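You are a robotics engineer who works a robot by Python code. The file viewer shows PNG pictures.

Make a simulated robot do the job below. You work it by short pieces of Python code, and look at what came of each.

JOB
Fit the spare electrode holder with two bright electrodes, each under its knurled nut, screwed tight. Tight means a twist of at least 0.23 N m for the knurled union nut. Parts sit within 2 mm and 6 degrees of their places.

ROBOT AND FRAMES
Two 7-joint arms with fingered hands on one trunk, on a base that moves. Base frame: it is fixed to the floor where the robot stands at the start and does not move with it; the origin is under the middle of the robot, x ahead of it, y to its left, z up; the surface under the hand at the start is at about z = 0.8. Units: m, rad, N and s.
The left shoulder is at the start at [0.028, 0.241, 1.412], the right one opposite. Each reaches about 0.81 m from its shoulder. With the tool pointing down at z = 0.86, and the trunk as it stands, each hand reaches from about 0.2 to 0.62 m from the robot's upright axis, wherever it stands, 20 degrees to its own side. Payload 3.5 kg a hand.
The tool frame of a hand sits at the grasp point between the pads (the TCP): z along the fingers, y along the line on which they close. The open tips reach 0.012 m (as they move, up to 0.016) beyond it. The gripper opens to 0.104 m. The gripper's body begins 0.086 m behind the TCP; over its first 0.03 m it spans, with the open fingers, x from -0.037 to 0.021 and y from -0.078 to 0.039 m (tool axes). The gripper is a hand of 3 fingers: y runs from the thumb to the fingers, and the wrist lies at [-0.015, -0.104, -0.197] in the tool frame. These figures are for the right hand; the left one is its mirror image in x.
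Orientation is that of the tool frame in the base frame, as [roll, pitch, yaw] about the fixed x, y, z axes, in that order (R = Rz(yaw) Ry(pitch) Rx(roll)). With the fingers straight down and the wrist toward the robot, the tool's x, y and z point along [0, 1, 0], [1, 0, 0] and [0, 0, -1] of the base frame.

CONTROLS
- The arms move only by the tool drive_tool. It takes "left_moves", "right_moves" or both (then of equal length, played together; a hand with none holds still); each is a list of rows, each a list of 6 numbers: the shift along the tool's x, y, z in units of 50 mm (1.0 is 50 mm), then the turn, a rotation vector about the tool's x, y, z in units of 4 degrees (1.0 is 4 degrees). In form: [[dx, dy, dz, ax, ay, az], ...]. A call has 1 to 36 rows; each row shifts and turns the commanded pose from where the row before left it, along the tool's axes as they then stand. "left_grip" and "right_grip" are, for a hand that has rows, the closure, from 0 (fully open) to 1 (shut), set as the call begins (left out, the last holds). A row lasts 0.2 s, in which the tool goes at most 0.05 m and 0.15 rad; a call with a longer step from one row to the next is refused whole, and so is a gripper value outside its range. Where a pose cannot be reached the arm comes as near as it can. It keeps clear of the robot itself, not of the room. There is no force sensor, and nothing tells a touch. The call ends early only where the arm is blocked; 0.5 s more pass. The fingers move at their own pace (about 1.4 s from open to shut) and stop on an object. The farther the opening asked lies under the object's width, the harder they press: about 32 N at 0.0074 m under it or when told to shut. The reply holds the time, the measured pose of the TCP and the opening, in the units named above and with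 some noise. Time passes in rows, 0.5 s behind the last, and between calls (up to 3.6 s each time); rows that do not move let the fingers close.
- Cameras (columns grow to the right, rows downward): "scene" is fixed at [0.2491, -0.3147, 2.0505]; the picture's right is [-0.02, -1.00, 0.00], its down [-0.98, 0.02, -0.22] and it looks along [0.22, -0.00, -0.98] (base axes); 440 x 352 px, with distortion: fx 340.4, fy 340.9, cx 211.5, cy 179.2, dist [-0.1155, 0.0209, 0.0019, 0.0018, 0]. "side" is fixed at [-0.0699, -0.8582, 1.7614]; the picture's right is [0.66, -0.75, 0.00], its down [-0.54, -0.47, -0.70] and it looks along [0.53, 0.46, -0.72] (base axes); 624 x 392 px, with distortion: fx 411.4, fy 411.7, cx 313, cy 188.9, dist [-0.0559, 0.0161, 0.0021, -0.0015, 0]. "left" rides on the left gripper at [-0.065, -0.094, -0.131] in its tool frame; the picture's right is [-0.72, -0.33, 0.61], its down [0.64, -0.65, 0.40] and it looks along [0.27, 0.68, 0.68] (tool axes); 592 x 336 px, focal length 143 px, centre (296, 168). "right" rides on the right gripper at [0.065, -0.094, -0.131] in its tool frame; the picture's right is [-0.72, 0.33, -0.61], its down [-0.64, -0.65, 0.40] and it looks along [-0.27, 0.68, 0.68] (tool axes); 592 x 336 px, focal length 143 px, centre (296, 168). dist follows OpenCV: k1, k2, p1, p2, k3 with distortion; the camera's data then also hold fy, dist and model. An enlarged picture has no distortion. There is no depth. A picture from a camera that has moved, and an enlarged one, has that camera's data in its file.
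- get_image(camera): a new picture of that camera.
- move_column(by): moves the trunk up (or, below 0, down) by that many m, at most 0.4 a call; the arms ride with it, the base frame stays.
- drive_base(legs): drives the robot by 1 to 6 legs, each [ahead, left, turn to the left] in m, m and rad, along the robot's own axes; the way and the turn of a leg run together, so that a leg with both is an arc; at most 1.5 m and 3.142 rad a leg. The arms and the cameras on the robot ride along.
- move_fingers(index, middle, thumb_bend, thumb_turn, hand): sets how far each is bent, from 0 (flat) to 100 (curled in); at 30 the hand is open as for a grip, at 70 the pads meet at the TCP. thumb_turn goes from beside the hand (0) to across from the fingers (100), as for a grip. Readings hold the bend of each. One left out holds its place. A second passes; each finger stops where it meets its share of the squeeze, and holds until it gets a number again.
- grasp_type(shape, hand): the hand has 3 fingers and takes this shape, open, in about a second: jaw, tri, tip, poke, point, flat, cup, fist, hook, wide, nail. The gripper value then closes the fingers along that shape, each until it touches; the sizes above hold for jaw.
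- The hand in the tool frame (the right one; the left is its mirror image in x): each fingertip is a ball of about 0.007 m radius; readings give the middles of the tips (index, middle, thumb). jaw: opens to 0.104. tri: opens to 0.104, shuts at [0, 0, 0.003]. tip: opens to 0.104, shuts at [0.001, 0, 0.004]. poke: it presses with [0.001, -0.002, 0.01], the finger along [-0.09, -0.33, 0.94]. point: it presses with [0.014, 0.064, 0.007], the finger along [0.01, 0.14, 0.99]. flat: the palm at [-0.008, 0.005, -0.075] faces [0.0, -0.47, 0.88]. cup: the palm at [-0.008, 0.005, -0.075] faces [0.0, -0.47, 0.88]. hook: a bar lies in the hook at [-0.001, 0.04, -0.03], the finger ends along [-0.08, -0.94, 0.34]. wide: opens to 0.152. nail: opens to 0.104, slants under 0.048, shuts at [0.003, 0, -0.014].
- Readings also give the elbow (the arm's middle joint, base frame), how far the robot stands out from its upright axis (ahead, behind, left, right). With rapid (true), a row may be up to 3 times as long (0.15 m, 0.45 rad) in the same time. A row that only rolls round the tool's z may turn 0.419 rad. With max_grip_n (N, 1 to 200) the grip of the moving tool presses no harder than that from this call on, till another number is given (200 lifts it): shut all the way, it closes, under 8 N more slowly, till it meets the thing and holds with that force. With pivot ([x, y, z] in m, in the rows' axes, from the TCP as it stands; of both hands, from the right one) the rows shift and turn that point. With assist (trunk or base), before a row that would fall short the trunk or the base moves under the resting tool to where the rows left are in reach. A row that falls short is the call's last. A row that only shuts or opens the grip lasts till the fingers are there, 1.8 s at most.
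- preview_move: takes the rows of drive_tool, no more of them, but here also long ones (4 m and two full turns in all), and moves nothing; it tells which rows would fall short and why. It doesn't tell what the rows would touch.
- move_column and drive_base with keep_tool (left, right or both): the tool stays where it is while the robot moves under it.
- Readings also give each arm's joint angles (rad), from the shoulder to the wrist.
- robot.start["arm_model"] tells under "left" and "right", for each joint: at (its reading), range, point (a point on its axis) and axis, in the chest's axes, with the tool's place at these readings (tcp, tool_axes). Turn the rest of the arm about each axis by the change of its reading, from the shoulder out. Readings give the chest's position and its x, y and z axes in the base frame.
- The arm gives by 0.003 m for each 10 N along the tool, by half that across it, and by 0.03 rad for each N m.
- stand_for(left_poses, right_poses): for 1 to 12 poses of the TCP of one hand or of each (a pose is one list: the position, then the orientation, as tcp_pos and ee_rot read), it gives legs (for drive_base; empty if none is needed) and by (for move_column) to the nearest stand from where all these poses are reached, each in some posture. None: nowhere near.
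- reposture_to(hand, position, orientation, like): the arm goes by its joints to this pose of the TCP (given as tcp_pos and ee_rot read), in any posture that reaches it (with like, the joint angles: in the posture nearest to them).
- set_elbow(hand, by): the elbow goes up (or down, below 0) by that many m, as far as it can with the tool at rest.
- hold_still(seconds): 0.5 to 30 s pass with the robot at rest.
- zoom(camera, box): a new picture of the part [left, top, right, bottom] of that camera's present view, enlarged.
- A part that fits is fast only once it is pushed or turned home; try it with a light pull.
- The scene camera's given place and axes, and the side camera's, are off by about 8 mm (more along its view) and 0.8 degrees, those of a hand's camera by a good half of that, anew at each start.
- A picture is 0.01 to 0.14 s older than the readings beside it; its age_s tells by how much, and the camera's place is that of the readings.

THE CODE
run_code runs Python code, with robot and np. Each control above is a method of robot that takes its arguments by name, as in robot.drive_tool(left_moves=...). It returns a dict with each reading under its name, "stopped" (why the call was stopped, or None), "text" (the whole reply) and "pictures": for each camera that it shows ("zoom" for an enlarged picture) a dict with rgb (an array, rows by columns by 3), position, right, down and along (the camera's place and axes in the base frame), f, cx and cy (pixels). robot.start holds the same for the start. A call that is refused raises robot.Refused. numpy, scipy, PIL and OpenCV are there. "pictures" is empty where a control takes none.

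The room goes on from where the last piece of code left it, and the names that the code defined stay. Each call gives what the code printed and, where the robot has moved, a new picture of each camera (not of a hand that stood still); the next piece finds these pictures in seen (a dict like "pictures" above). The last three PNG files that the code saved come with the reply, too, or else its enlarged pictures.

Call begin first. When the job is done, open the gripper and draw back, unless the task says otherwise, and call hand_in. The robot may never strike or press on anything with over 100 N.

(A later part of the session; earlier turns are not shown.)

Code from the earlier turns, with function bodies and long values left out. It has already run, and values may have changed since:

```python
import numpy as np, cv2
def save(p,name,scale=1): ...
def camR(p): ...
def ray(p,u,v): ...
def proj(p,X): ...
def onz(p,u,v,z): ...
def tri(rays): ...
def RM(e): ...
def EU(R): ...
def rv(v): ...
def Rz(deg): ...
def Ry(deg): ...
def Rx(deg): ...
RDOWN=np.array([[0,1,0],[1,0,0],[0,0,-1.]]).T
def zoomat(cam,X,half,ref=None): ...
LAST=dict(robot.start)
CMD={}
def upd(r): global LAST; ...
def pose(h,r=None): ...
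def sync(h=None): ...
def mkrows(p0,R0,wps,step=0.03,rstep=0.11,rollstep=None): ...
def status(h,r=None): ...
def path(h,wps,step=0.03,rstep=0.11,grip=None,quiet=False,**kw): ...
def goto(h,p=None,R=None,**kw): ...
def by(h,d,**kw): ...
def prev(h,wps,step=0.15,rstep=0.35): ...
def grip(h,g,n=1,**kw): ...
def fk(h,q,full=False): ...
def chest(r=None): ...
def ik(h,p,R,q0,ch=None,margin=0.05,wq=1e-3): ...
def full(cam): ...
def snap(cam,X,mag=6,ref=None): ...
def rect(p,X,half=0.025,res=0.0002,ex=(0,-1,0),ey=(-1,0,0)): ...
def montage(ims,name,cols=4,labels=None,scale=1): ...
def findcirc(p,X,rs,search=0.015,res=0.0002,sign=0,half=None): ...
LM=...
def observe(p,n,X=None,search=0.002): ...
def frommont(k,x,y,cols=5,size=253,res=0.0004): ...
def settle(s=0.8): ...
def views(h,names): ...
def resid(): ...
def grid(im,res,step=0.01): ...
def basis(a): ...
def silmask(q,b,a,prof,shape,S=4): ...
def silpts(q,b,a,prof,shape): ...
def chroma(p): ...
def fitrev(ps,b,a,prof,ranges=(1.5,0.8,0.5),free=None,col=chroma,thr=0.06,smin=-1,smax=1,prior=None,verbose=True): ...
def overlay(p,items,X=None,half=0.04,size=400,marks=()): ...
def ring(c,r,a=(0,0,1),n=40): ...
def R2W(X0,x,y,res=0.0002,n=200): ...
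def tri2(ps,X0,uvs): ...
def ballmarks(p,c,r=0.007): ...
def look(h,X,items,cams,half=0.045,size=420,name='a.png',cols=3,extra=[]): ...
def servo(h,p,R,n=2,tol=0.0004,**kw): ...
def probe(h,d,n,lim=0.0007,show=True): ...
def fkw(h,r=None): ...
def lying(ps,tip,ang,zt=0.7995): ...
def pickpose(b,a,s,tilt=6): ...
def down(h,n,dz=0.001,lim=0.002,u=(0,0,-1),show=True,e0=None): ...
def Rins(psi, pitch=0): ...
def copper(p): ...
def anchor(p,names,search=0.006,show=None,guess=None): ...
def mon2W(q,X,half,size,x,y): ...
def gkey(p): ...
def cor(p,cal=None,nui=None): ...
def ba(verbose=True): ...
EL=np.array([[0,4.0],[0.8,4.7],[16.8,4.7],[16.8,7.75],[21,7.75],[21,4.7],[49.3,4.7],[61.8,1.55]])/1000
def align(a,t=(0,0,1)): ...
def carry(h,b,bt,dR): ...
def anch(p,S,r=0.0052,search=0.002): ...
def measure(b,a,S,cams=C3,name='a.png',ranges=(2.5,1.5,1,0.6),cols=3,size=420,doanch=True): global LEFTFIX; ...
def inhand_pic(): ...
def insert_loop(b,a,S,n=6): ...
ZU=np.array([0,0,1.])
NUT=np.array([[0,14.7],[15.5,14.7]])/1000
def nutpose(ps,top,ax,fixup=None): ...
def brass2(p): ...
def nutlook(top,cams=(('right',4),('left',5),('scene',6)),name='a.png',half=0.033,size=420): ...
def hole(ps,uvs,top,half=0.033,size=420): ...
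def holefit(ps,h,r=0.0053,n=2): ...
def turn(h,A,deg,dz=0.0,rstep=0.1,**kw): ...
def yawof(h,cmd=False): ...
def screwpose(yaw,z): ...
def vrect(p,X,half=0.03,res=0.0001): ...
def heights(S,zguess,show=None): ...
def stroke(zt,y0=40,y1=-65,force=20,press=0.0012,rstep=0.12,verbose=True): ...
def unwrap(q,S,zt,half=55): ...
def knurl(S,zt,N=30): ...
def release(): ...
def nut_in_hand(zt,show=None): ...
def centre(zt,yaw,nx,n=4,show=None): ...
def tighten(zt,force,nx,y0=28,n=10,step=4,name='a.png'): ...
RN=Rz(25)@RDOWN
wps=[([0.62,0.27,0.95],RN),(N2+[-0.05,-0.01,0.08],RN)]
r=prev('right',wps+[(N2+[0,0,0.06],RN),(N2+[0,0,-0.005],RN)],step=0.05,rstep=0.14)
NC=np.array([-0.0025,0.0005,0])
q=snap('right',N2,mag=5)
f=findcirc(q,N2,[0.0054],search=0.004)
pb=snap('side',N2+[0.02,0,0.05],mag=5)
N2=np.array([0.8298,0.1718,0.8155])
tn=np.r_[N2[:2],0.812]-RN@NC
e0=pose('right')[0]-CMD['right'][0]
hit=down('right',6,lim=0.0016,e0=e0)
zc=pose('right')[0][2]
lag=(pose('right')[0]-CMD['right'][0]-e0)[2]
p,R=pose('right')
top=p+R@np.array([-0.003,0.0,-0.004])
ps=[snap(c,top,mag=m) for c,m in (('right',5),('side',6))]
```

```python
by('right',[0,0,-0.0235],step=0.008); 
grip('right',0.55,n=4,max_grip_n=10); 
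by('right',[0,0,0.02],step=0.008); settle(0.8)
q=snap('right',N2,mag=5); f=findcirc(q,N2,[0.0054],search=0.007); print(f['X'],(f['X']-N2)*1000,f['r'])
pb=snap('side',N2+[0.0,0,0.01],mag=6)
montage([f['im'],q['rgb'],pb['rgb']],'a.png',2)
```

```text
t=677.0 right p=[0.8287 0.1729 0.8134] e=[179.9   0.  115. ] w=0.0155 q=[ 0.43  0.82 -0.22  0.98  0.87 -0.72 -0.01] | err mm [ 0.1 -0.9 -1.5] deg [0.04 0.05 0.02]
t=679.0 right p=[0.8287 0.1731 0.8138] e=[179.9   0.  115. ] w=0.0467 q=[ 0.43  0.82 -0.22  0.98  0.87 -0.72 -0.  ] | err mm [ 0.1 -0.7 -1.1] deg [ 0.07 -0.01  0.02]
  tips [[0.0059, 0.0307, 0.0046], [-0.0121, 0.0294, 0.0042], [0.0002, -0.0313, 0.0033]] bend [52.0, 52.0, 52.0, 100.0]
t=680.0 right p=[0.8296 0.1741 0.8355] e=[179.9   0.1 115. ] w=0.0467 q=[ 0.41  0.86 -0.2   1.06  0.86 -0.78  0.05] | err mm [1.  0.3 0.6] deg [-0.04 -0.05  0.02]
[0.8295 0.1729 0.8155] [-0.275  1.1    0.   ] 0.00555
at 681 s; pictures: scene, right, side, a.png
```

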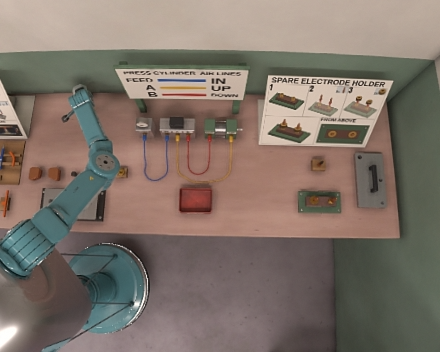

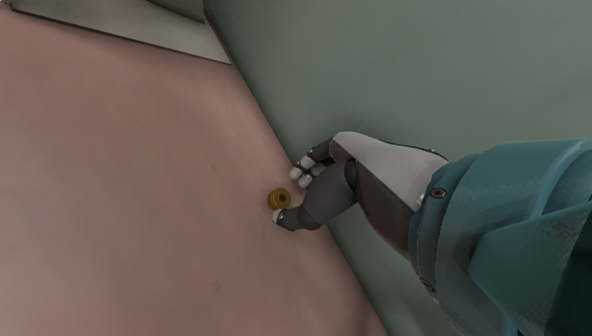

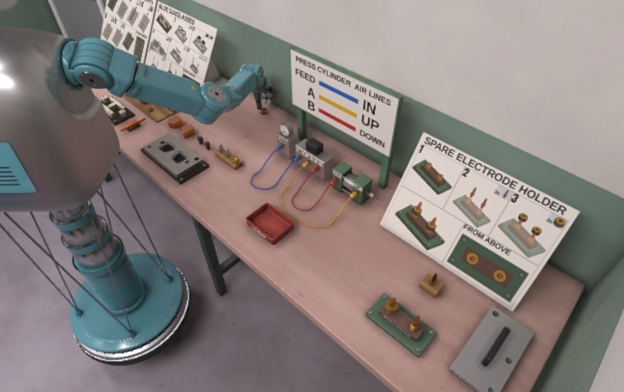

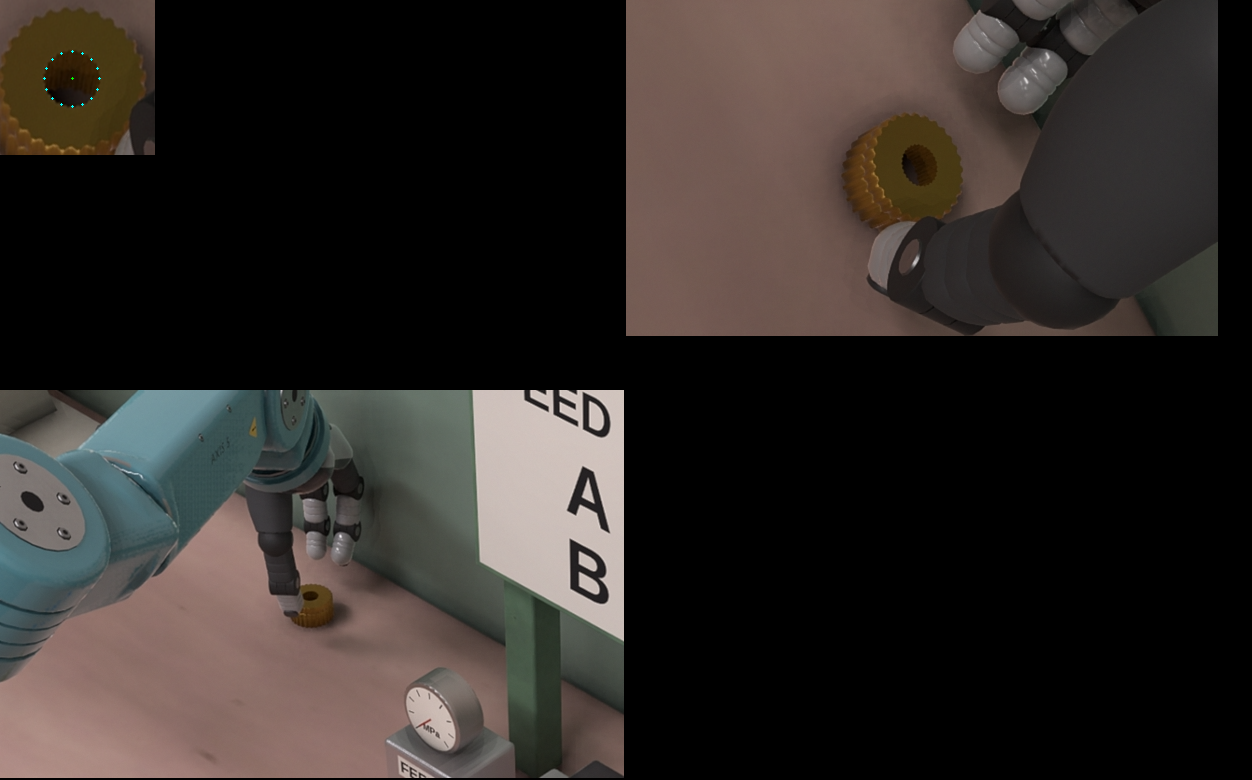

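```python
N2=f['X']; NC=np.array([-0.0045,0.0005,0]); tn=np.r_[N2[:2],0.812]-RN@NC
servo('right',tn+[0,0,0.006],RN,n=2,step=0.006)
e0=pose('right')[0]-CMD['right'][0]
by('right',[0,0,-0.004],step=0.003); hit=down('right',6,lim=0.0014,e0=e0)
zc=pose('right')[0][2]; lag=(pose('right')[0]-CMD['right'][0]-e0)[2]; print(hit,zc,lag)
by('right',[0,0,max(lag,0)-0.0005]); settle(0.5)
grip('right',1.0,n=8,max_grip_n=8); settle(0.8); status('right')
by('right',[0,0,0.012],step=0.006); settle(3.0); status('right'); print(LAST['right_fingertips'])
p,R=pose('right'); top=p+R@np.array([-0.003,0.0,-0.004])
ps=[snap(c,top,mag=m) for c,m in (('right',5),('side',6))]
montage([overlay(q,[(top-ZU*NUT[1,0],ZU,NUT)],half=0.035,size=500,marks=[ring(top,0.0054)]) for q in ps],'a.png',2)
```

```text
servo right: p=[0.8259 0.1779 0.8165] miss mm [-1.3  1.1 -1.5] deg [ 0.02  0.36 -0.06] q=[ 0.43  0.82 -0.22  1.    0.85 -0.74  0.01]
t=683.8 right p=[0.828  0.1783 0.8135] e=[-179.7   -0.2  114.9] w=0.0467 q=[ 0.44  0.81 -0.22  0.97  0.86 -0.73 -0.  ] | err mm [2.4 0.1 0.5] deg [ 0.15  0.22 -0.05]
[0.828  0.1782 0.8125] lag mm [2.1 0.3 1. ] w 0.0477 [ 0.2  0.1 -0.1]
[0.8256 0.1795 0.8118] lag mm [-0.2  1.6  1.3] w 0.0468 [ 0.4 -0.1  0.1]
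[0.8256 0.1784 0.8118] lag mm [-0.3  0.5  2.3] w 0.0464 [0.4 0.  0. ]
True 0.8111 0.0016000000000000458
t=687.6 right p=[0.8259 0.1798 0.8111] e=[179.9  -0.2 115. ] w=0.0466 q=[ 0.44  0.81 -0.22  0.98  0.86 -0.72 -0.  ] | err mm [ 0.3  1.6 -0. ] deg [ 0.35 -0.2   0.06]
t=690.1 right p=[0.8271 0.178  0.8112] e=[180.   -0.1 115. ] w=0.0206 q=[ 0.44  0.81 -0.22  0.97  0.86 -0.73 -0.  ] | err mm [ 1.5 -0.2  0.1] deg [ 0.25 -0.12  0.06]
  tips [[0.0069, 0.0145, 0.0041], [-0.0112, 0.0186, 0.0043], [0.0008, -0.02, 0.0029]] bend [65.0, 62.0, 61.0, 100.0]
t=690.9 right p=[0.8271 0.178  0.8112] e=[-179.9    0.   115. ] w=0.0205 q=[ 0.44  0.81 -0.22  0.97  0.86 -0.73  0.  ] | err mm [ 1.5 -0.2  0.1] deg [ 0.09 -0.06  0.06]
t=691.8 right p=[0.8259 0.1776 0.8227] e=[-179.7   -0.2  115. ] w=0.0206 q=[ 0.43  0.83 -0.21  1.02  0.85 -0.76  0.03] | err mm [ 0.3 -0.6 -0.4] deg [0.15 0.22 0.01]
t=694.8 right p=[0.826  0.1778 0.8231] e=[-179.7   -0.2  115. ] w=0.0176 q=[ 0.43  0.83 -0.21  1.02  0.85 -0.76  0.03] | err mm [ 0.4 -0.4 -0. ] deg [0.15 0.22 0.01]
[[0.007, 0.0129, 0.0039], [-0.0121, 0.0171, 0.0043], [0.0007, -0.0204, 0.0029]]
at 695 s; pictures: scene, right, side, a.png
```

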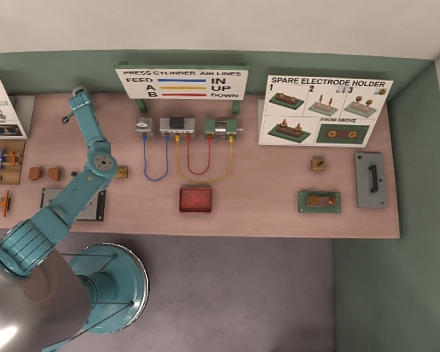

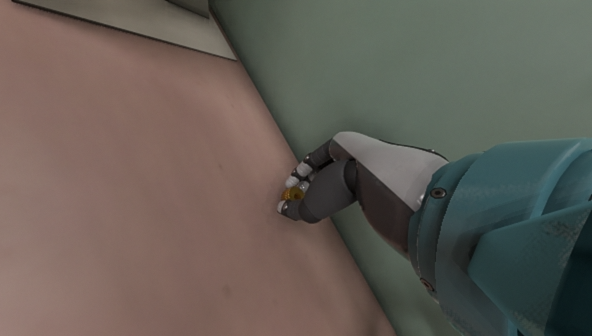

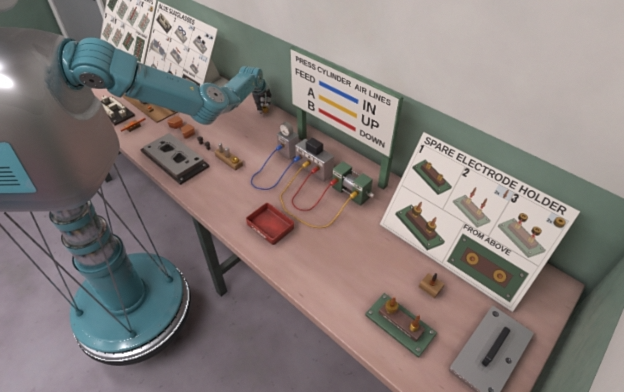

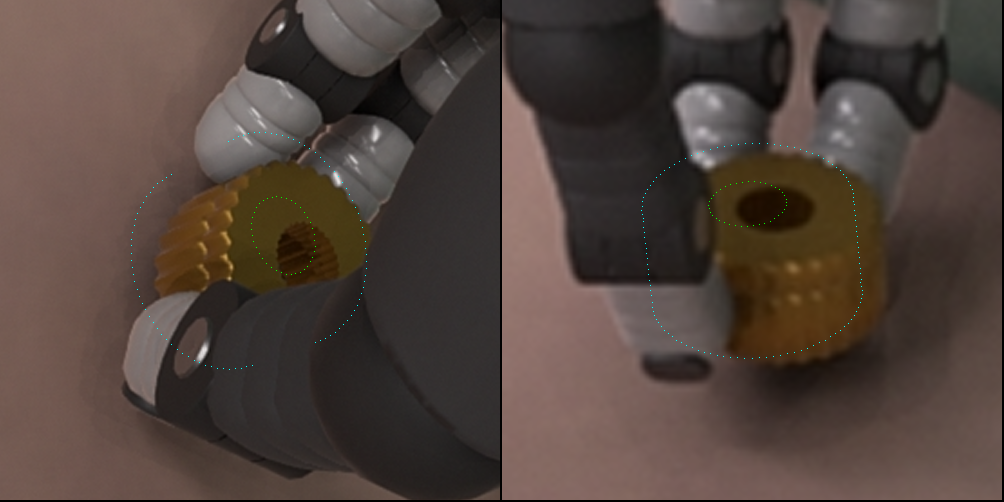

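```python
by('right',[0,0,-0.0108],step=0.006)
grip('right',0.55,n=4,max_grip_n=14)
by('right',[0,0,0.004],step=0.004); settle(0.8)
def loose_nut_in_hand(show=None):
    p,R=pose('right'); top=np.r_[(p+R@np.array([-0.004,0,0]))[:2],0.8155]; q=snap('right',top,mag=5)
    f=findcirc(q,top,[0.0055],search=0.007)
    if show is not None: show.append(f['im'])
    return R.T@(f['X']-p)
sh=[]
for i in range(4):
    c=loose_nut_in_hand(sh); print((c*1000).round(1)); d=c-[-0.0028,0.0005,c[2]]
    if np.linalg.norm(d)<0.0008 or np.linalg.norm(d)>0.009: break
    by('right',pose('right')[1]@d*0.85,quiet=True,step=0.003); settle(0.5)
montage(sh,'b.png',4)
dz=0.8118-pose('right')[0][2]; by('right',[0,0,dz],step=0.002); settle(0.5)
for g in (0.68,0.72,0.76): grip('right',g,n=3,max_grip_n=14)
```

```text
t=695.4 right p=[0.8279 0.1781 0.8112] e=[-179.7   -0.2  114.9] w=0.0176 q=[ 0.44  0.81 -0.22  0.98  0.86 -0.73  0.  ] | err mm [ 2.3 -0.1 -1.1] deg [ 0.17  0.17 -0.05]
t=697.7 right p=[0.8276 0.178  0.8107] e=[-179.9   -0.1  115. ] w=0.0475 q=[ 0.44  0.81 -0.22  0.98  0.86 -0.73  0.  ] | err mm [ 2.  -0.2 -1.6] deg [0.17 0.04 0.06]
  tips [[0.0067, 0.0325, 0.0043], [-0.0107, 0.0293, 0.0047], [-0.0001, -0.0305, 0.0037]] bend [51.0, 52.0, 52.0, 100.0]
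t=698.4 right p=[0.8263 0.1791 0.8155] e=[-179.6    0.1  114.9] w=0.0466 q=[ 0.43  0.82 -0.22  1.    0.85 -0.74  0.01] | err mm [ 0.7  0.9 -0.8] deg [-0.08  0.18 -0.05]
[-9.1 -1.8  0.1]
[-3.9  2.6 -0.9]
[-5.2 -0.   0.3]
[-1.   1.2 -0.1]
t=704.1 right p=[0.8285 0.1718 0.8132] e=[-179.7   -0.1  114.9] w=0.0468 q=[ 0.44  0.82 -0.22  0.96  0.88 -0.73 -0.03] | err mm [-0.  -0.2  0.6] deg [ 0.07  0.12 -0.05]
t=706.3 right p=[0.8283 0.1719 0.8135] e=[-179.7   -0.1  114.9] w=0.0338 q=[ 0.44  0.82 -0.22  0.96  0.88 -0.72 -0.03] | err mm [-0.2 -0.1  0.9] deg [ 0.07  0.12 -0.05]
  tips [[0.0062, 0.0263, 0.0043], [-0.0105, 0.0235, 0.0045], [-0.0003, -0.0248, 0.0019]] bend [55.0, 57.0, 57.0, 100.0]
t=707.4 right p=[0.8282 0.1718 0.8134] e=[-179.7   -0.1  114.9] w=0.0286 q=[ 0.44  0.82 -0.22  0.96  0.88 -0.72 -0.03] | err mm [-0.3 -0.2  0.8] deg [ 0.07  0.12 -0.05]
  tips [[0.0061, 0.0217, 0.0043], [-0.0114, 0.0219, 0.0038], [-0.0005, -0.0235, 0.0031]] bend [58.0, 58.0, 59.0, 100.0]
t=708.7 right p=[0.8283 0.1717 0.8128] e=[-179.6   -0.1  114.9] w=0.0251 q=[ 0.44  0.82 -0.22  0.96  0.88 -0.72 -0.03] | err mm [-0.2 -0.3  0.2] deg [ 0.02  0.23 -0.05]
  tips [[0.0059, 0.0181, 0.0035], [-0.011, 0.0194, 0.0034], [0.0003, -0.0179, 0.0032]] bend [63.0, 60.0, 62.0, 100.0]
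at 709 s; pictures: scene, right, side, b.png
```

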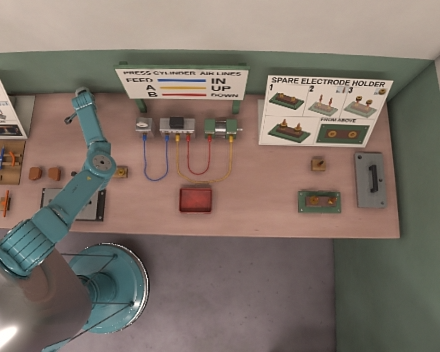

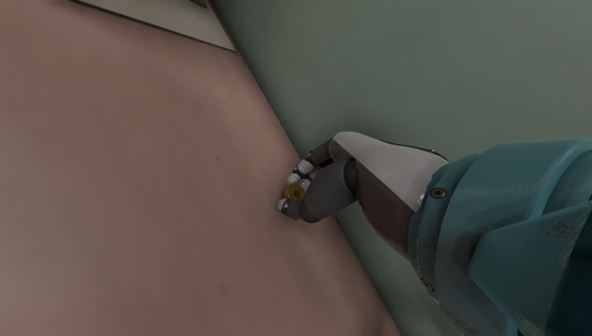

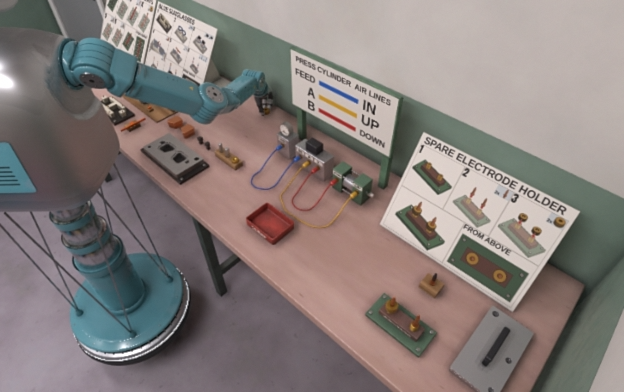

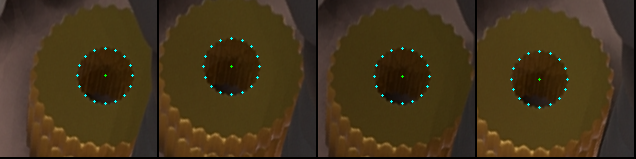

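```python
print((loose_nut_in_hand()*1000).round(1))
by('right',[0,0,-0.001]); grip('right',0.803,n=4,max_grip_n=16); settle(0.5)
by('right',[0,0,0.012],step=0.006); settle(0.5)
def held_nut():
    p,R=pose('right'); top=p+R@np.array([-0.004,0,-0.004]); q=snap('right',top,mag=5); f=findcirc(q,top,[0.0055],search=0.006)
    print('held',(R.T@(f['X']-p)*1000).round(1),LAST['right_width'],np.array(LAST['right_fingertips'])[:,:2].ravel()); return q['rgb']
ims=[held_nut()]
for i in range(3): settle(3.0); ims.append(held_nut())
montage(ims,'a.png',2)
```

```text
[-5.4  1.9 -2.7]
t=709.4 right p=[0.8286 0.1714 0.8132] e=[-180.    -0.1  115. ] w=0.0238 q=[ 0.44  0.82 -0.22  0.96  0.88 -0.72 -0.03] | err mm [ 0.1 -0.6  1.6] deg [ 0.17 -0.09  0.01]
t=710.9 right p=[0.8292 0.1718 0.8107] e=[-179.9   -0.1  115. ] w=0.0224 q=[ 0.44  0.82 -0.22  0.95  0.88 -0.72 -0.03] | err mm [ 0.7 -0.2 -0.9] deg [0.12 0.02 0.01]
  tips [[0.006, 0.0162, 0.003], [-0.0115, 0.0188, 0.0037], [0.0007, -0.0168, 0.0018]] bend [64.0, 61.0, 62.0, 100.0]
t=712.3 right p=[0.8287 0.1718 0.8217] e=[-179.7    0.1  115. ] w=0.0221 q=[ 0.43  0.84 -0.21  1.    0.87 -0.75  0.  ] | err mm [ 0.2 -0.2 -1.9] deg [-0.06  0.13  0.01]
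held [-6.   2.2 -4. ] 0.0209 [ 0.0055  0.0162 -0.0115  0.0188  0.0008 -0.0172]
held [-6.5  2.4 -4. ] 0.0206 [ 0.0055  0.0162 -0.0115  0.0188  0.0007 -0.0171]
held [-6.4  1.8 -4. ] 0.0212 [ 0.006   0.0161 -0.0115  0.0188  0.0003 -0.0174]
held [-6.6  1.6 -4. ] 0.0221 [ 0.006   0.0161 -0.0115  0.0188  0.0003 -0.0174]
at 722 s; pictures: scene, right, side, a.png
```

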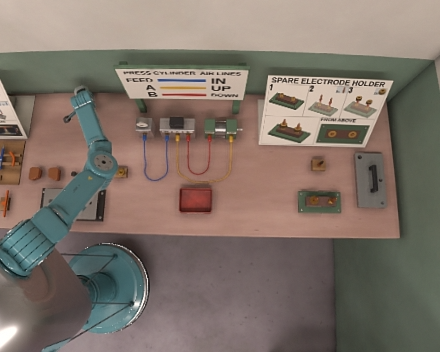

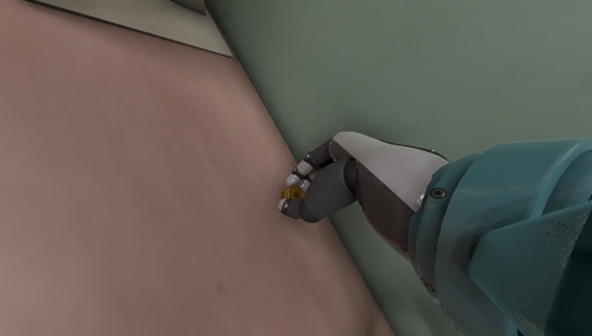

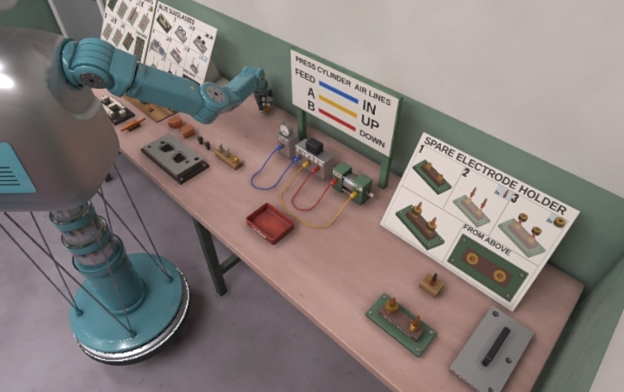

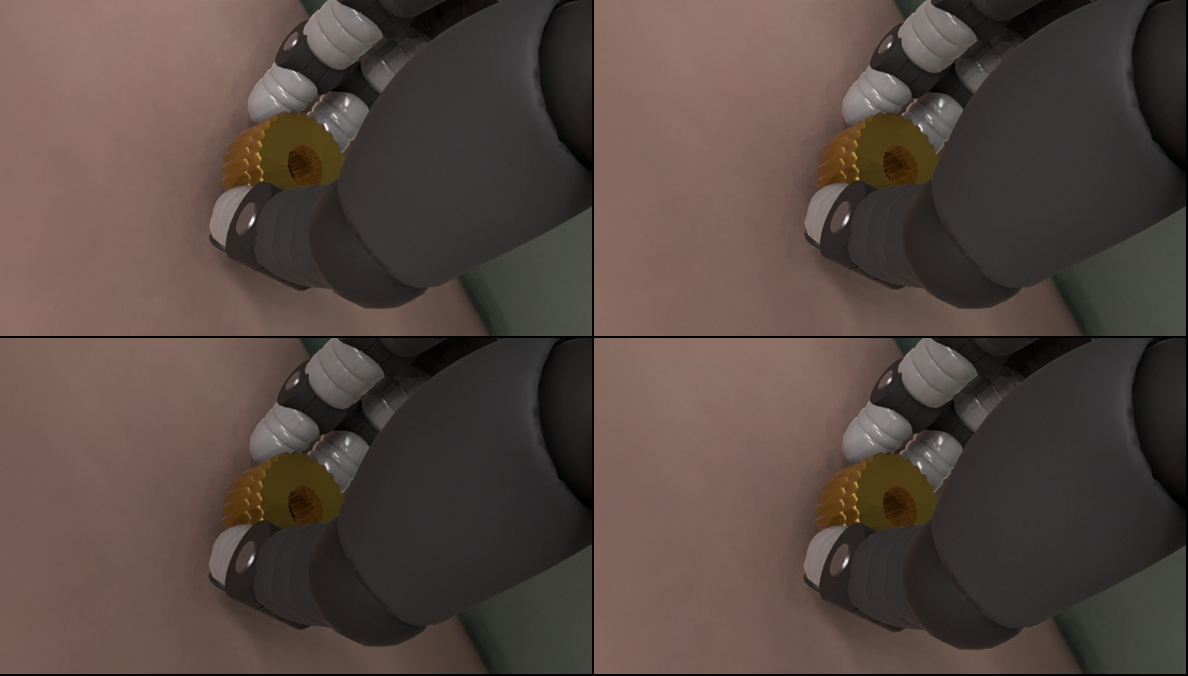

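```python
path('right',[([0.815,0.172,0.87],RN),([0.66,0.25,0.92],Rz(35)@RDOWN),([0.506,0.45,0.93],Rz(62)@RDOWN)],step=0.02,rstep=0.07); held_nut(); print(LAST['right_elbow'])
r=upd(robot.drive_base(legs=[[-0.052,0.047,0],[0,0,-0.726]])); print(r['stopped'],r['robot x, y, heading']); settle(0.5); im=held_nut()
x,y,hd=LAST['robot x, y, heading']; print(LAST['right_elbow'],LAST['stands out'])
if LAST['right_elbow'][2]>1.06: upd(robot.set_elbow(hand='right',by=1.03-LAST['right_elbow'][2])); print(LAST['right_elbow'],LAST['stands out'])
if not r['stopped'] and LAST['right_width']>0.018 and LAST['stands out'][3]<0.52:
    d=Rz(-np.degrees(hd))@np.array([0.0-x,-0.395-y,0])
    r=upd(robot.drive_base(legs=[[float(d[0]),float(d[1]),0]])); print(r['stopped'],r['robot x, y, heading']); settle(0.8); im=held_nut()
sync(); status('right'); status('left'); print(LAST['stands out']); save(im,'a.png')
```

```text
t=727.5 right p=[0.5069 0.4495 0.9307] e=[179.9  -0.1 152. ] w=0.0198 q=[ 0.45  0.57 -0.61  2.1   0.44 -1.4   0.46] | err mm [ 0.9 -0.5  0.7] deg [0.11 0.01 0.01]
held [-5.2  0.3 -4. ] 0.0198 [ 0.0058  0.0174 -0.0107  0.0203  0.0003 -0.0192]
[0.4551, 0.0849, 1.0353]
None [-0.0005, 0.2666, -0.007]
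held [-6.3  0.9 -4. ] 0.0203 [ 0.0059  0.016  -0.0112  0.0191  0.0003 -0.0182]
[0.1658, -0.1236, 1.0311] [0.507, 0.24, 0.51, 0.462]
None [-0.0015, -0.3898, -0.018]
held [-6.6  1.4 -4. ] 0.0209 [ 0.0064  0.0148 -0.0114  0.0186 -0.0002 -0.016 ]
t=736.8 right p=[ 0.4407 -0.5551  0.9301] e=[-179.9    0.1  109.1] w=0.0209 q=[ 0.45  0.57 -0.61  2.09  0.44 -1.41  0.46] | err mm [0. 0. 0.] deg [0. 0. 0.]
t=736.8 left p=[ 0.3742 -0.1628  0.9928] e=[-180.    -0.1   85.4] w=0.099 q=[ 0.22  0.74 -0.3   2.51  0.47 -1.69  0.7 ] | err mm [0. 0. 0.] deg [0. 0. 0.]
[0.508, 0.24, 0.51, 0.462]
at 737 s; pictures: scene, right, left, side, a.png
```

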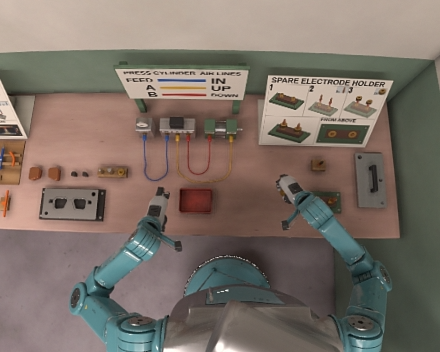

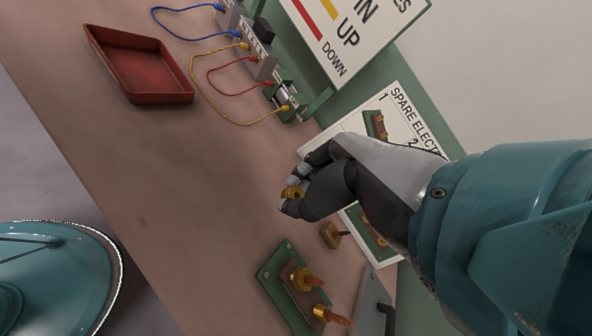

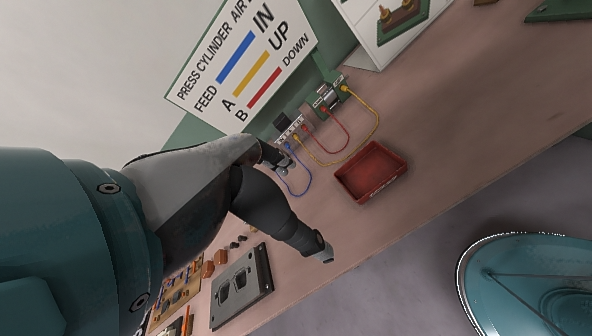

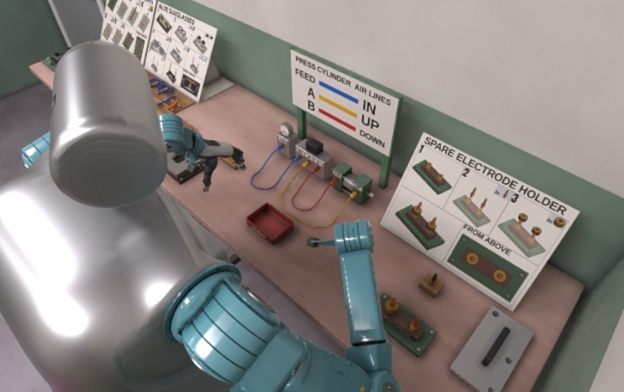

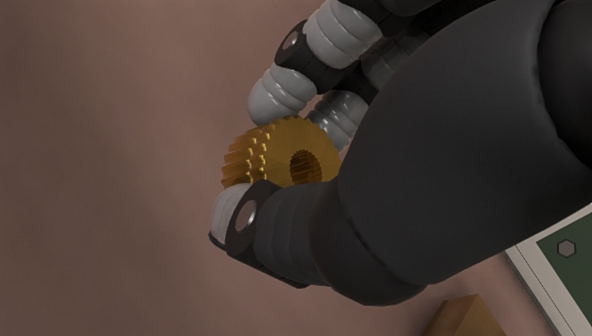

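```python
S=LM['sockR']; RN=Rz(15)@RDOWN; HC=np.array([-0.0055,0.0005,-0.003])
goto('right',[0.44,-0.66,0.935],RN,step=0.02); print(LAST['right_elbow'],LAST['stands out'])
if LAST['right_elbow'][2]>1.05: upd(robot.set_elbow(hand='right',by=1.035-LAST['right_elbow'][2])); print(LAST['right_elbow'],LAST['stands out'])
tp=S+[0,0,0.073]-RN@HC
path('right',[(np.r_[tp[:2],0.935],RN),(tp,RN)],step=0.015); print(LAST['right_elbow'],LAST['stands out'])
path('left',[([0.42,-0.28,0.95],Rz(-40)@RDOWN),([0.42,-0.44,0.87],Rz(-52)@RDOWN)]); settle(0.8); status('right')
p,R=pose('right'); top=p+R@HC
ps=[snap(c,top-[0,0,0.012],mag=m) for c,m in (('right',4),('left',5),('scene',6))]
montage([overlay(q,[(top-ZU*NUT[1,0],ZU,NUT),(S-[0,0,0.0168],ZU,EL)],X=top-[0,0,0.012],half=0.033,size=600,marks=[ring(top,0.0054)]) for q in ps],'a.png',2)
```

```text
t=738.5 right p=[ 0.441  -0.6586  0.936 ] e=[-180.    -0.1  105.1] w=0.0206 q=[ 0.32  0.82 -0.4   2.1   0.65 -1.26  0.39] | err mm [1.  1.4 1. ] deg [0.1  0.06 0.08]
[0.1137, -0.8462, 1.0706] [0.509, 0.24, 0.51, 0.531]
[0.1036, -0.8098, 1.035] [0.508, 0.24, 0.51, 0.487]
t=741.3 right p=[ 0.4246 -0.7452  0.9198] e=[-180.    -0.1  105.1] w=0.0217 q=[ 0.05  0.79  0.    2.01  0.81 -1.21  0.04] | err mm [ 2.1  0.6 -0.1] deg [0.1  0.06 0.08]
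[0.0606, -0.8468, 1.0593] [0.494, 0.24, 0.51, 0.528]
t=744.2 left p=[ 0.4198 -0.4409  0.871 ] e=[-179.9    0.1   38. ] w=0.099 q=[ 0.56  0.17 -0.91  1.7   0.44 -1.22  0.09] | err mm [-0.2 -0.9  1. ] deg [ 0.04  0.1  -0.01]
t=745.0 right p=[ 0.4247 -0.7451  0.92  ] e=[-180.    -0.1  105.1] w=0.0212 q=[ 0.05  0.79  0.    2.01  0.81 -1.21  0.04] | err mm [2.2 0.7 0.1] deg [0.1  0.06 0.08]
at 745 s; pictures: scene, right, left, side, a.png
```

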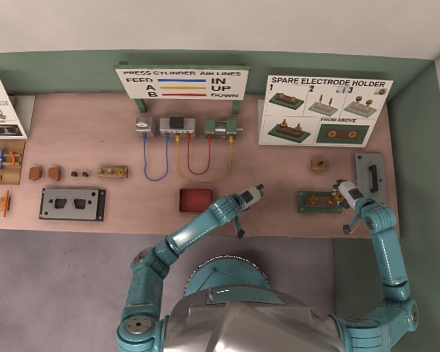

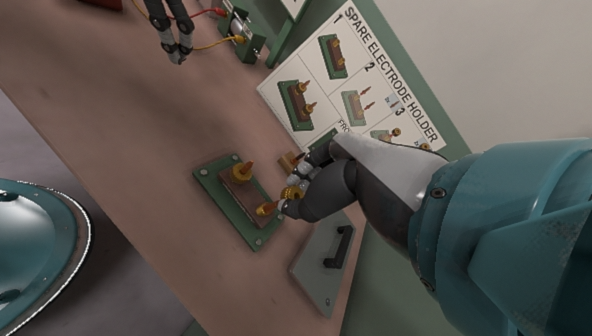

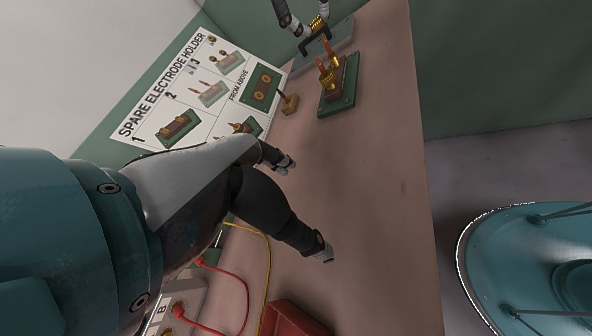

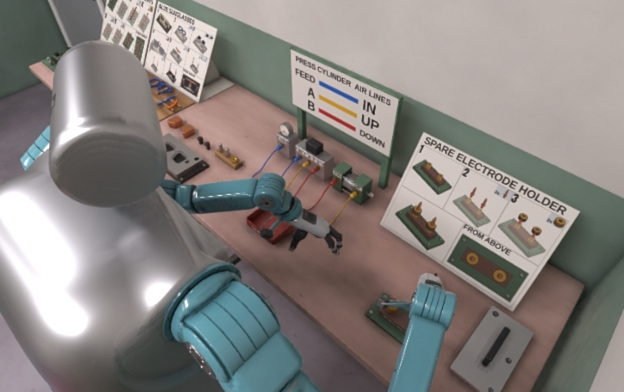

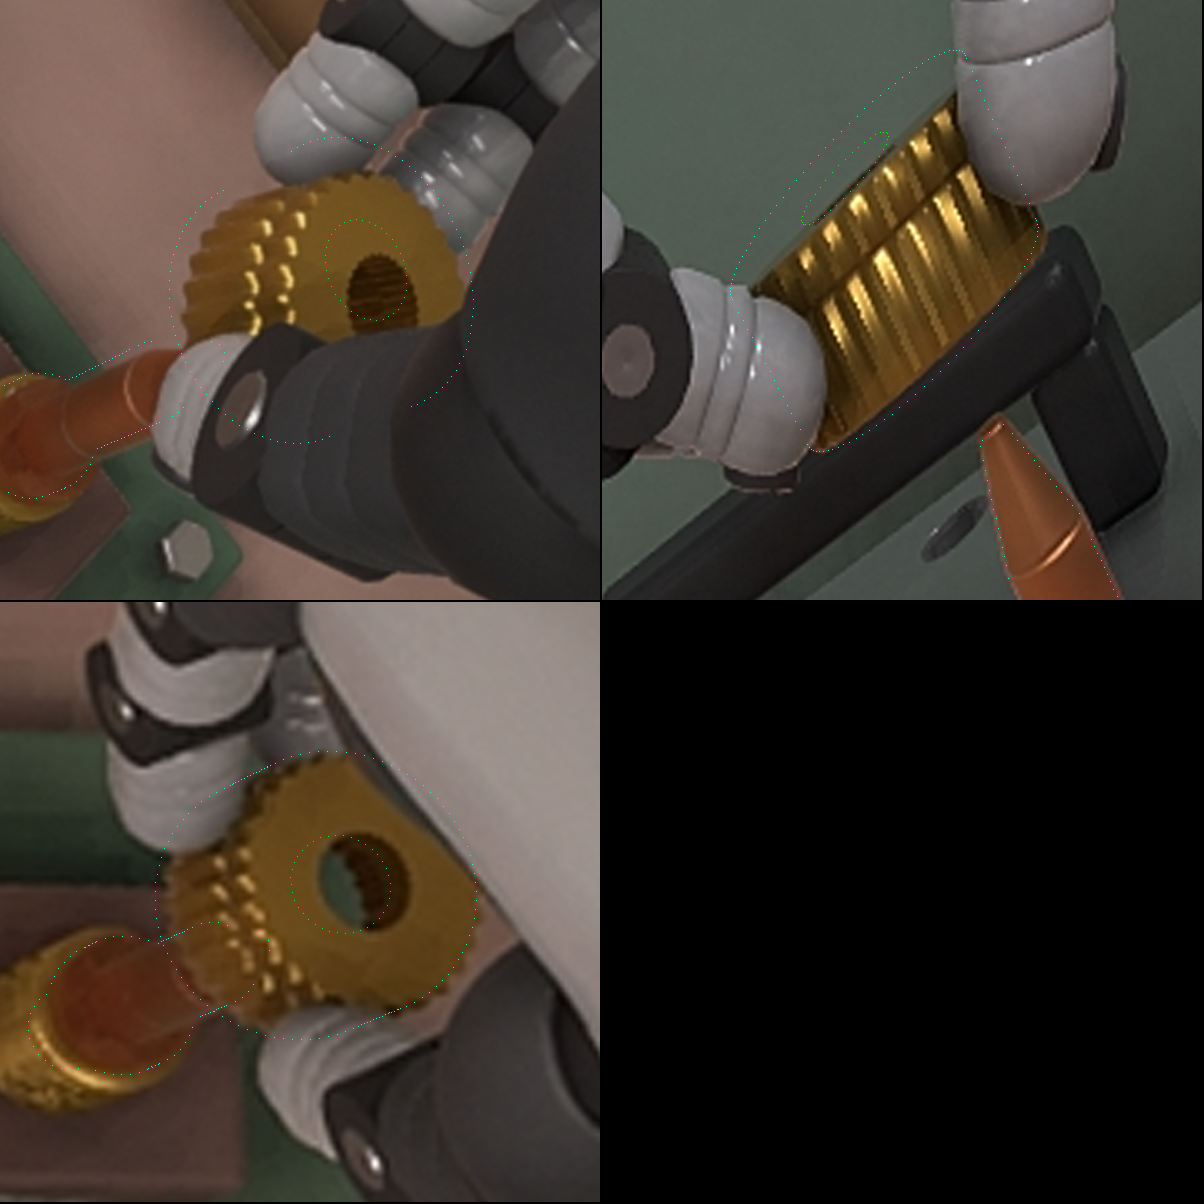

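```python
Xc=top-[0,0,0.012]
h,e=tri([ray(cor(q),*mon2W(q,Xc,0.033,600,*uv)) for q,uv in zip(ps,[(382,303),(858-602,180),(364,882-602)])]); print((h-S)*1000,e*1000)
t2,ax=nutpose(ps,h,np.array([0,-0.24,0.97])); print((t2-S)*1000,np.degrees(ax[:2]))
montage([overlay(q,[(t2-ax*NUT[1,0],ax,NUT)],X=Xc,half=0.033,size=420,marks=[ring(t2,0.0054,ax),ring(t2,0.0147,ax)]) for q in ps],'a.png',3)
```

```text
[ 2.5016 -3.185  71.1667] [0.412  0.2009 0.5158]
[ 3.3101 -4.4503 70.0476] [  2.4586 -10.8641]
at 745 s; pictures: a.png
```

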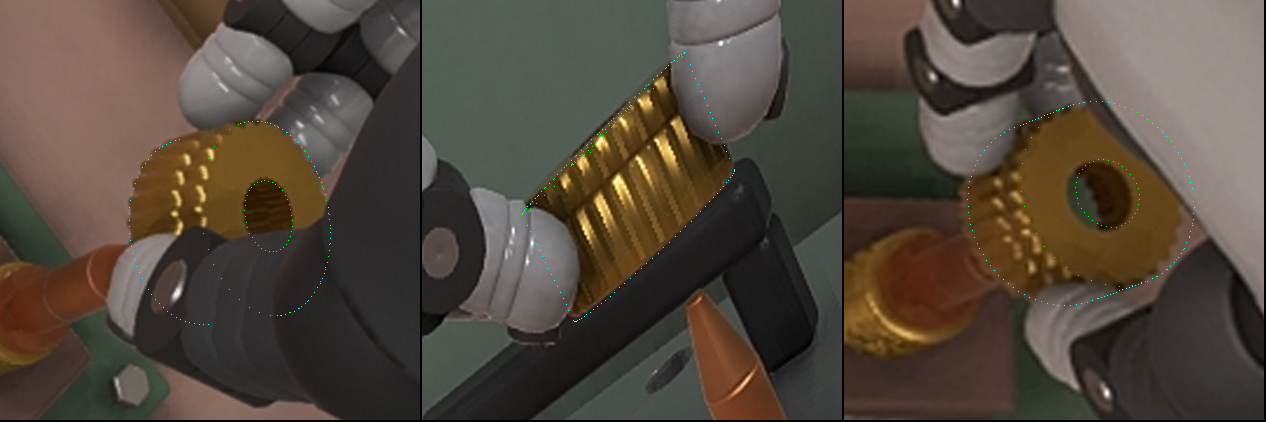

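```python
dR=align(np.array([0.035,-0.175,0.984]))
path('right',[carry('right',h,S+[0,0,0.068],dR),carry('right',h,S+[0,0,0.053],dR)],step=0.003,rstep=0.04); settle(0.6)
top=S+[0,0,0.053]; ps=nutlook(top); h=holefit(ps,top,r=0.0054)
t2,ax=nutpose(ps,h,ZU); print((t2-S)*1000,np.degrees(ax[:2]))
```

```text
t=747.5 right p=[ 0.4225 -0.7416  0.8991] e=[-179.3   10.4  105.1] w=0.0195 q=[ 0.04  0.75 -0.11  2.07  0.52 -1.21  0.09] | err mm [ 2.4  1.4 -1. ] deg [-0.16 -0.05  0.08]
hole-S [ 1.09 -0.65 52.3 ] [1.82 1.64 1.91] in hand [-0.0108  0.0003 -0.0011]
[-1.7686  1.7412 53.1624] [-4.0711  0.1674]
at 748 s; pictures: scene, right, side, a.png, b.png
```

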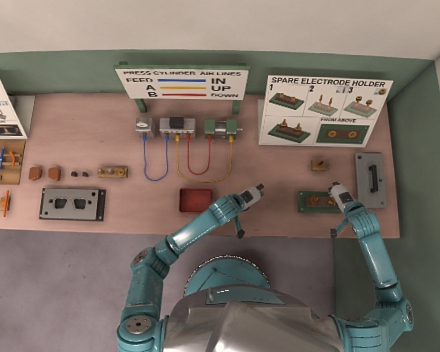

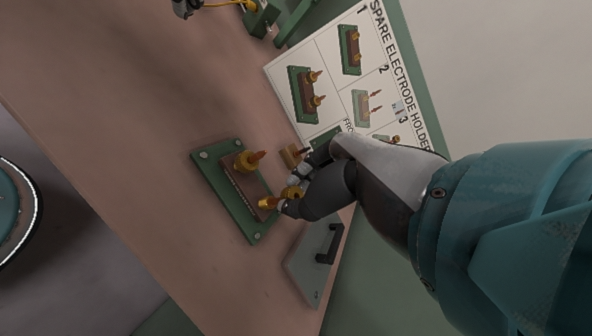

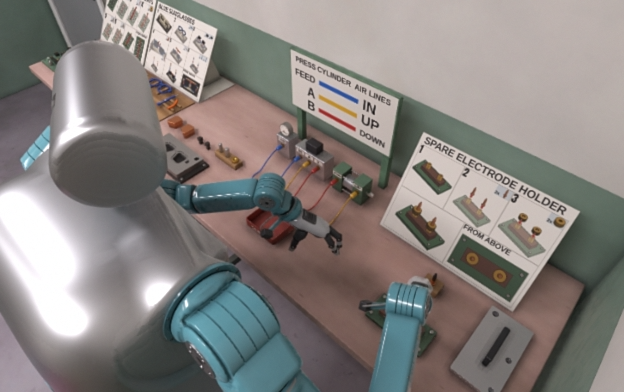

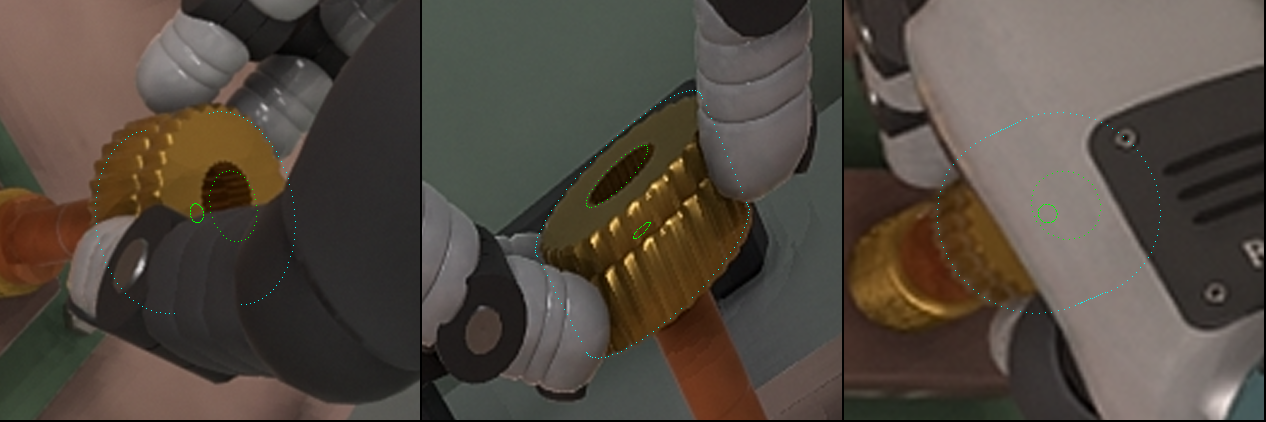

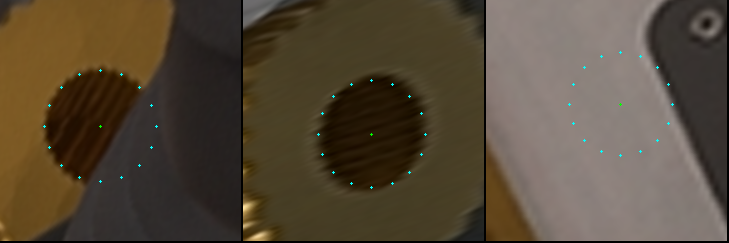

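```python
h=holefit(ps[:2],top,r=0.0054)
path('right',[carry('right',h,S+[0,0,0.051],np.eye(3)),carry('right',h,S+[0,0,0.037],np.eye(3))],step=0.002); settle(0.5)
top=S+[0,0,0.037]; ps=nutlook(top)
```

```text
hole-S [-1.32  2.14 53.61] [0.29 0.29] in hand [-0.0078 -0.0013 -0.0029]
t=750.3 right p=[ 0.4222 -0.7441  0.882 ] e=[-179.3   10.4  105. ] w=0.0197 q=[ 0.02  0.74 -0.12  2.03  0.51 -1.16  0.08] | err mm [ 0.8  1.  -1.5] deg [-0.16 -0.05 -0.04]
at 751 s; pictures: scene, right, side, b.png, a.png
```

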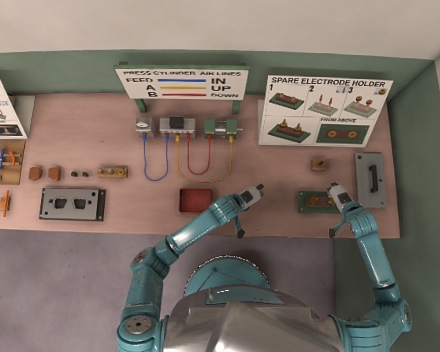

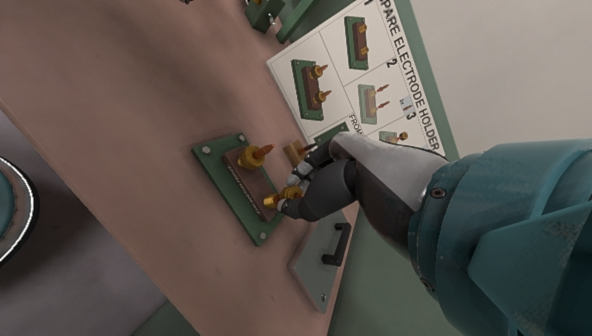

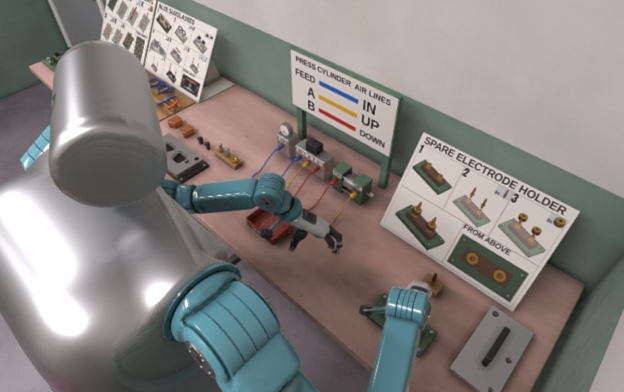

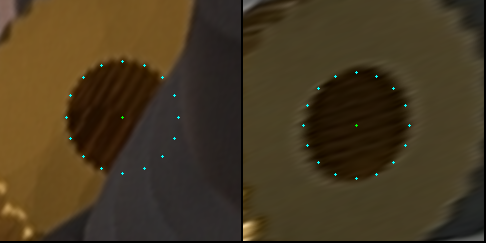

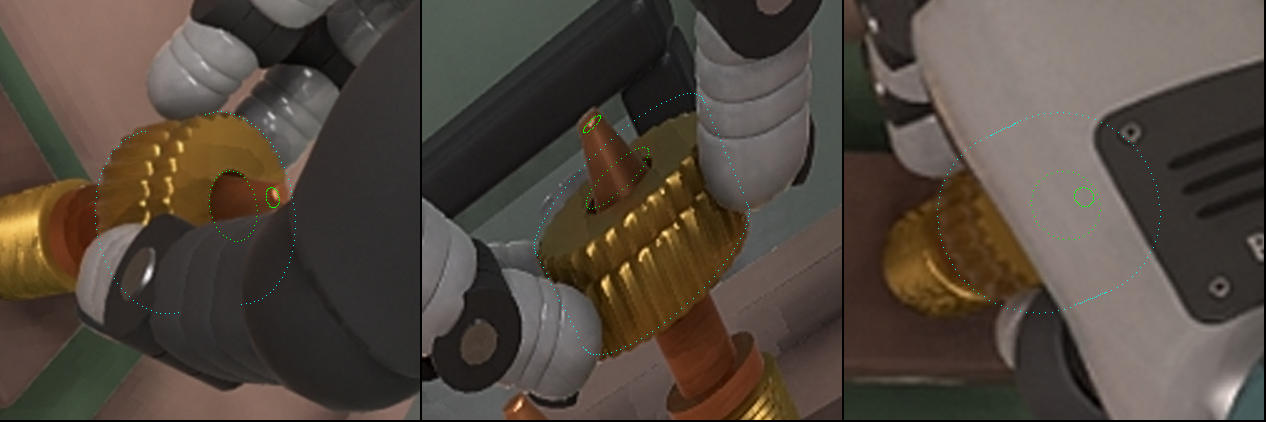

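```python
goto('right',*carry('right',top,S+[0,0,0.030],align(np.array([-0.07,0,0.9975]))),step=0.002,rstep=0.03)
by('right',[0,0,-0.011],step=0.002); settle(0.5)
e0=pose('right')[0]-CMD['right'][0]; down('right',4,lim=0.0018,e0=e0)
ps=nutlook(S+[0,0,0.015],name='b.png')
grip('right',0.56,n=4,max_grip_n=12); settle(0.5)
NCc=np.array([-0.003,0,0]); OFF=np.zeros(3); sync('right')
goto('right',*screwpose(15,S[2]+0.0145-0.005),step=0.002,rstep=0.04); settle(0.8)
ps=nutlook(S+[0,0,0.0145],cams=(('right',4),('left',6),('scene',6)))
```

```text
t=751.9 right p=[ 0.4213 -0.745   0.8769] e=[-175.5    9.2  105.7] w=0.0197 q=[ 0.08  0.74 -0.16  1.98  0.55 -1.22  0.06] | err mm [0.1 0.1 0.2] deg [ 0.05 -0.08 -0.06]
t=753.3 right p=[ 0.4221 -0.745   0.8641] e=[-175.4    9.2  105.7] w=0.0196 q=[ 0.07  0.72 -0.17  1.95  0.53 -1.19  0.06] | err mm [ 0.9  0.1 -1.6] deg [ 0.02  0.03 -0.02]
[ 0.4229 -0.7451  0.863 ] lag mm [ 0.8  0.  -0.1] w 0.0196 [ 0.  -0.1 -0.1]
[ 0.422  -0.7437  0.8644] lag mm [-0.   1.4  2.3] w 0.0196 [ 0.  -0.1 -0.1]
t=758.0 right p=[ 0.422  -0.7438  0.8641] e=[-175.5    9.2  105.7] w=0.0425 q=[ 0.07  0.72 -0.17  1.95  0.53 -1.18  0.05] | err mm [0.8 1.3 0.4] deg [ 0.05 -0.08 -0.06]
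  tips [[0.0061, 0.0291, 0.004], [-0.0109, 0.0291, 0.0037], [-0.0004, -0.0299, 0.0033]] bend [53.0, 52.0, 54.0, 100.0]
t=760.0 right p=[ 0.4224 -0.7493  0.8584] e=[180.    0.  104.9] w=0.0425 q=[ 0.01  0.75 -0.07  1.87  0.76 -1.03 -0.03] | err mm [-1.3 -1.2 -1. ] deg [ 0.01 -0.03 -0.15]
at 761 s; pictures: scene, right, side, b.png, a.png
```

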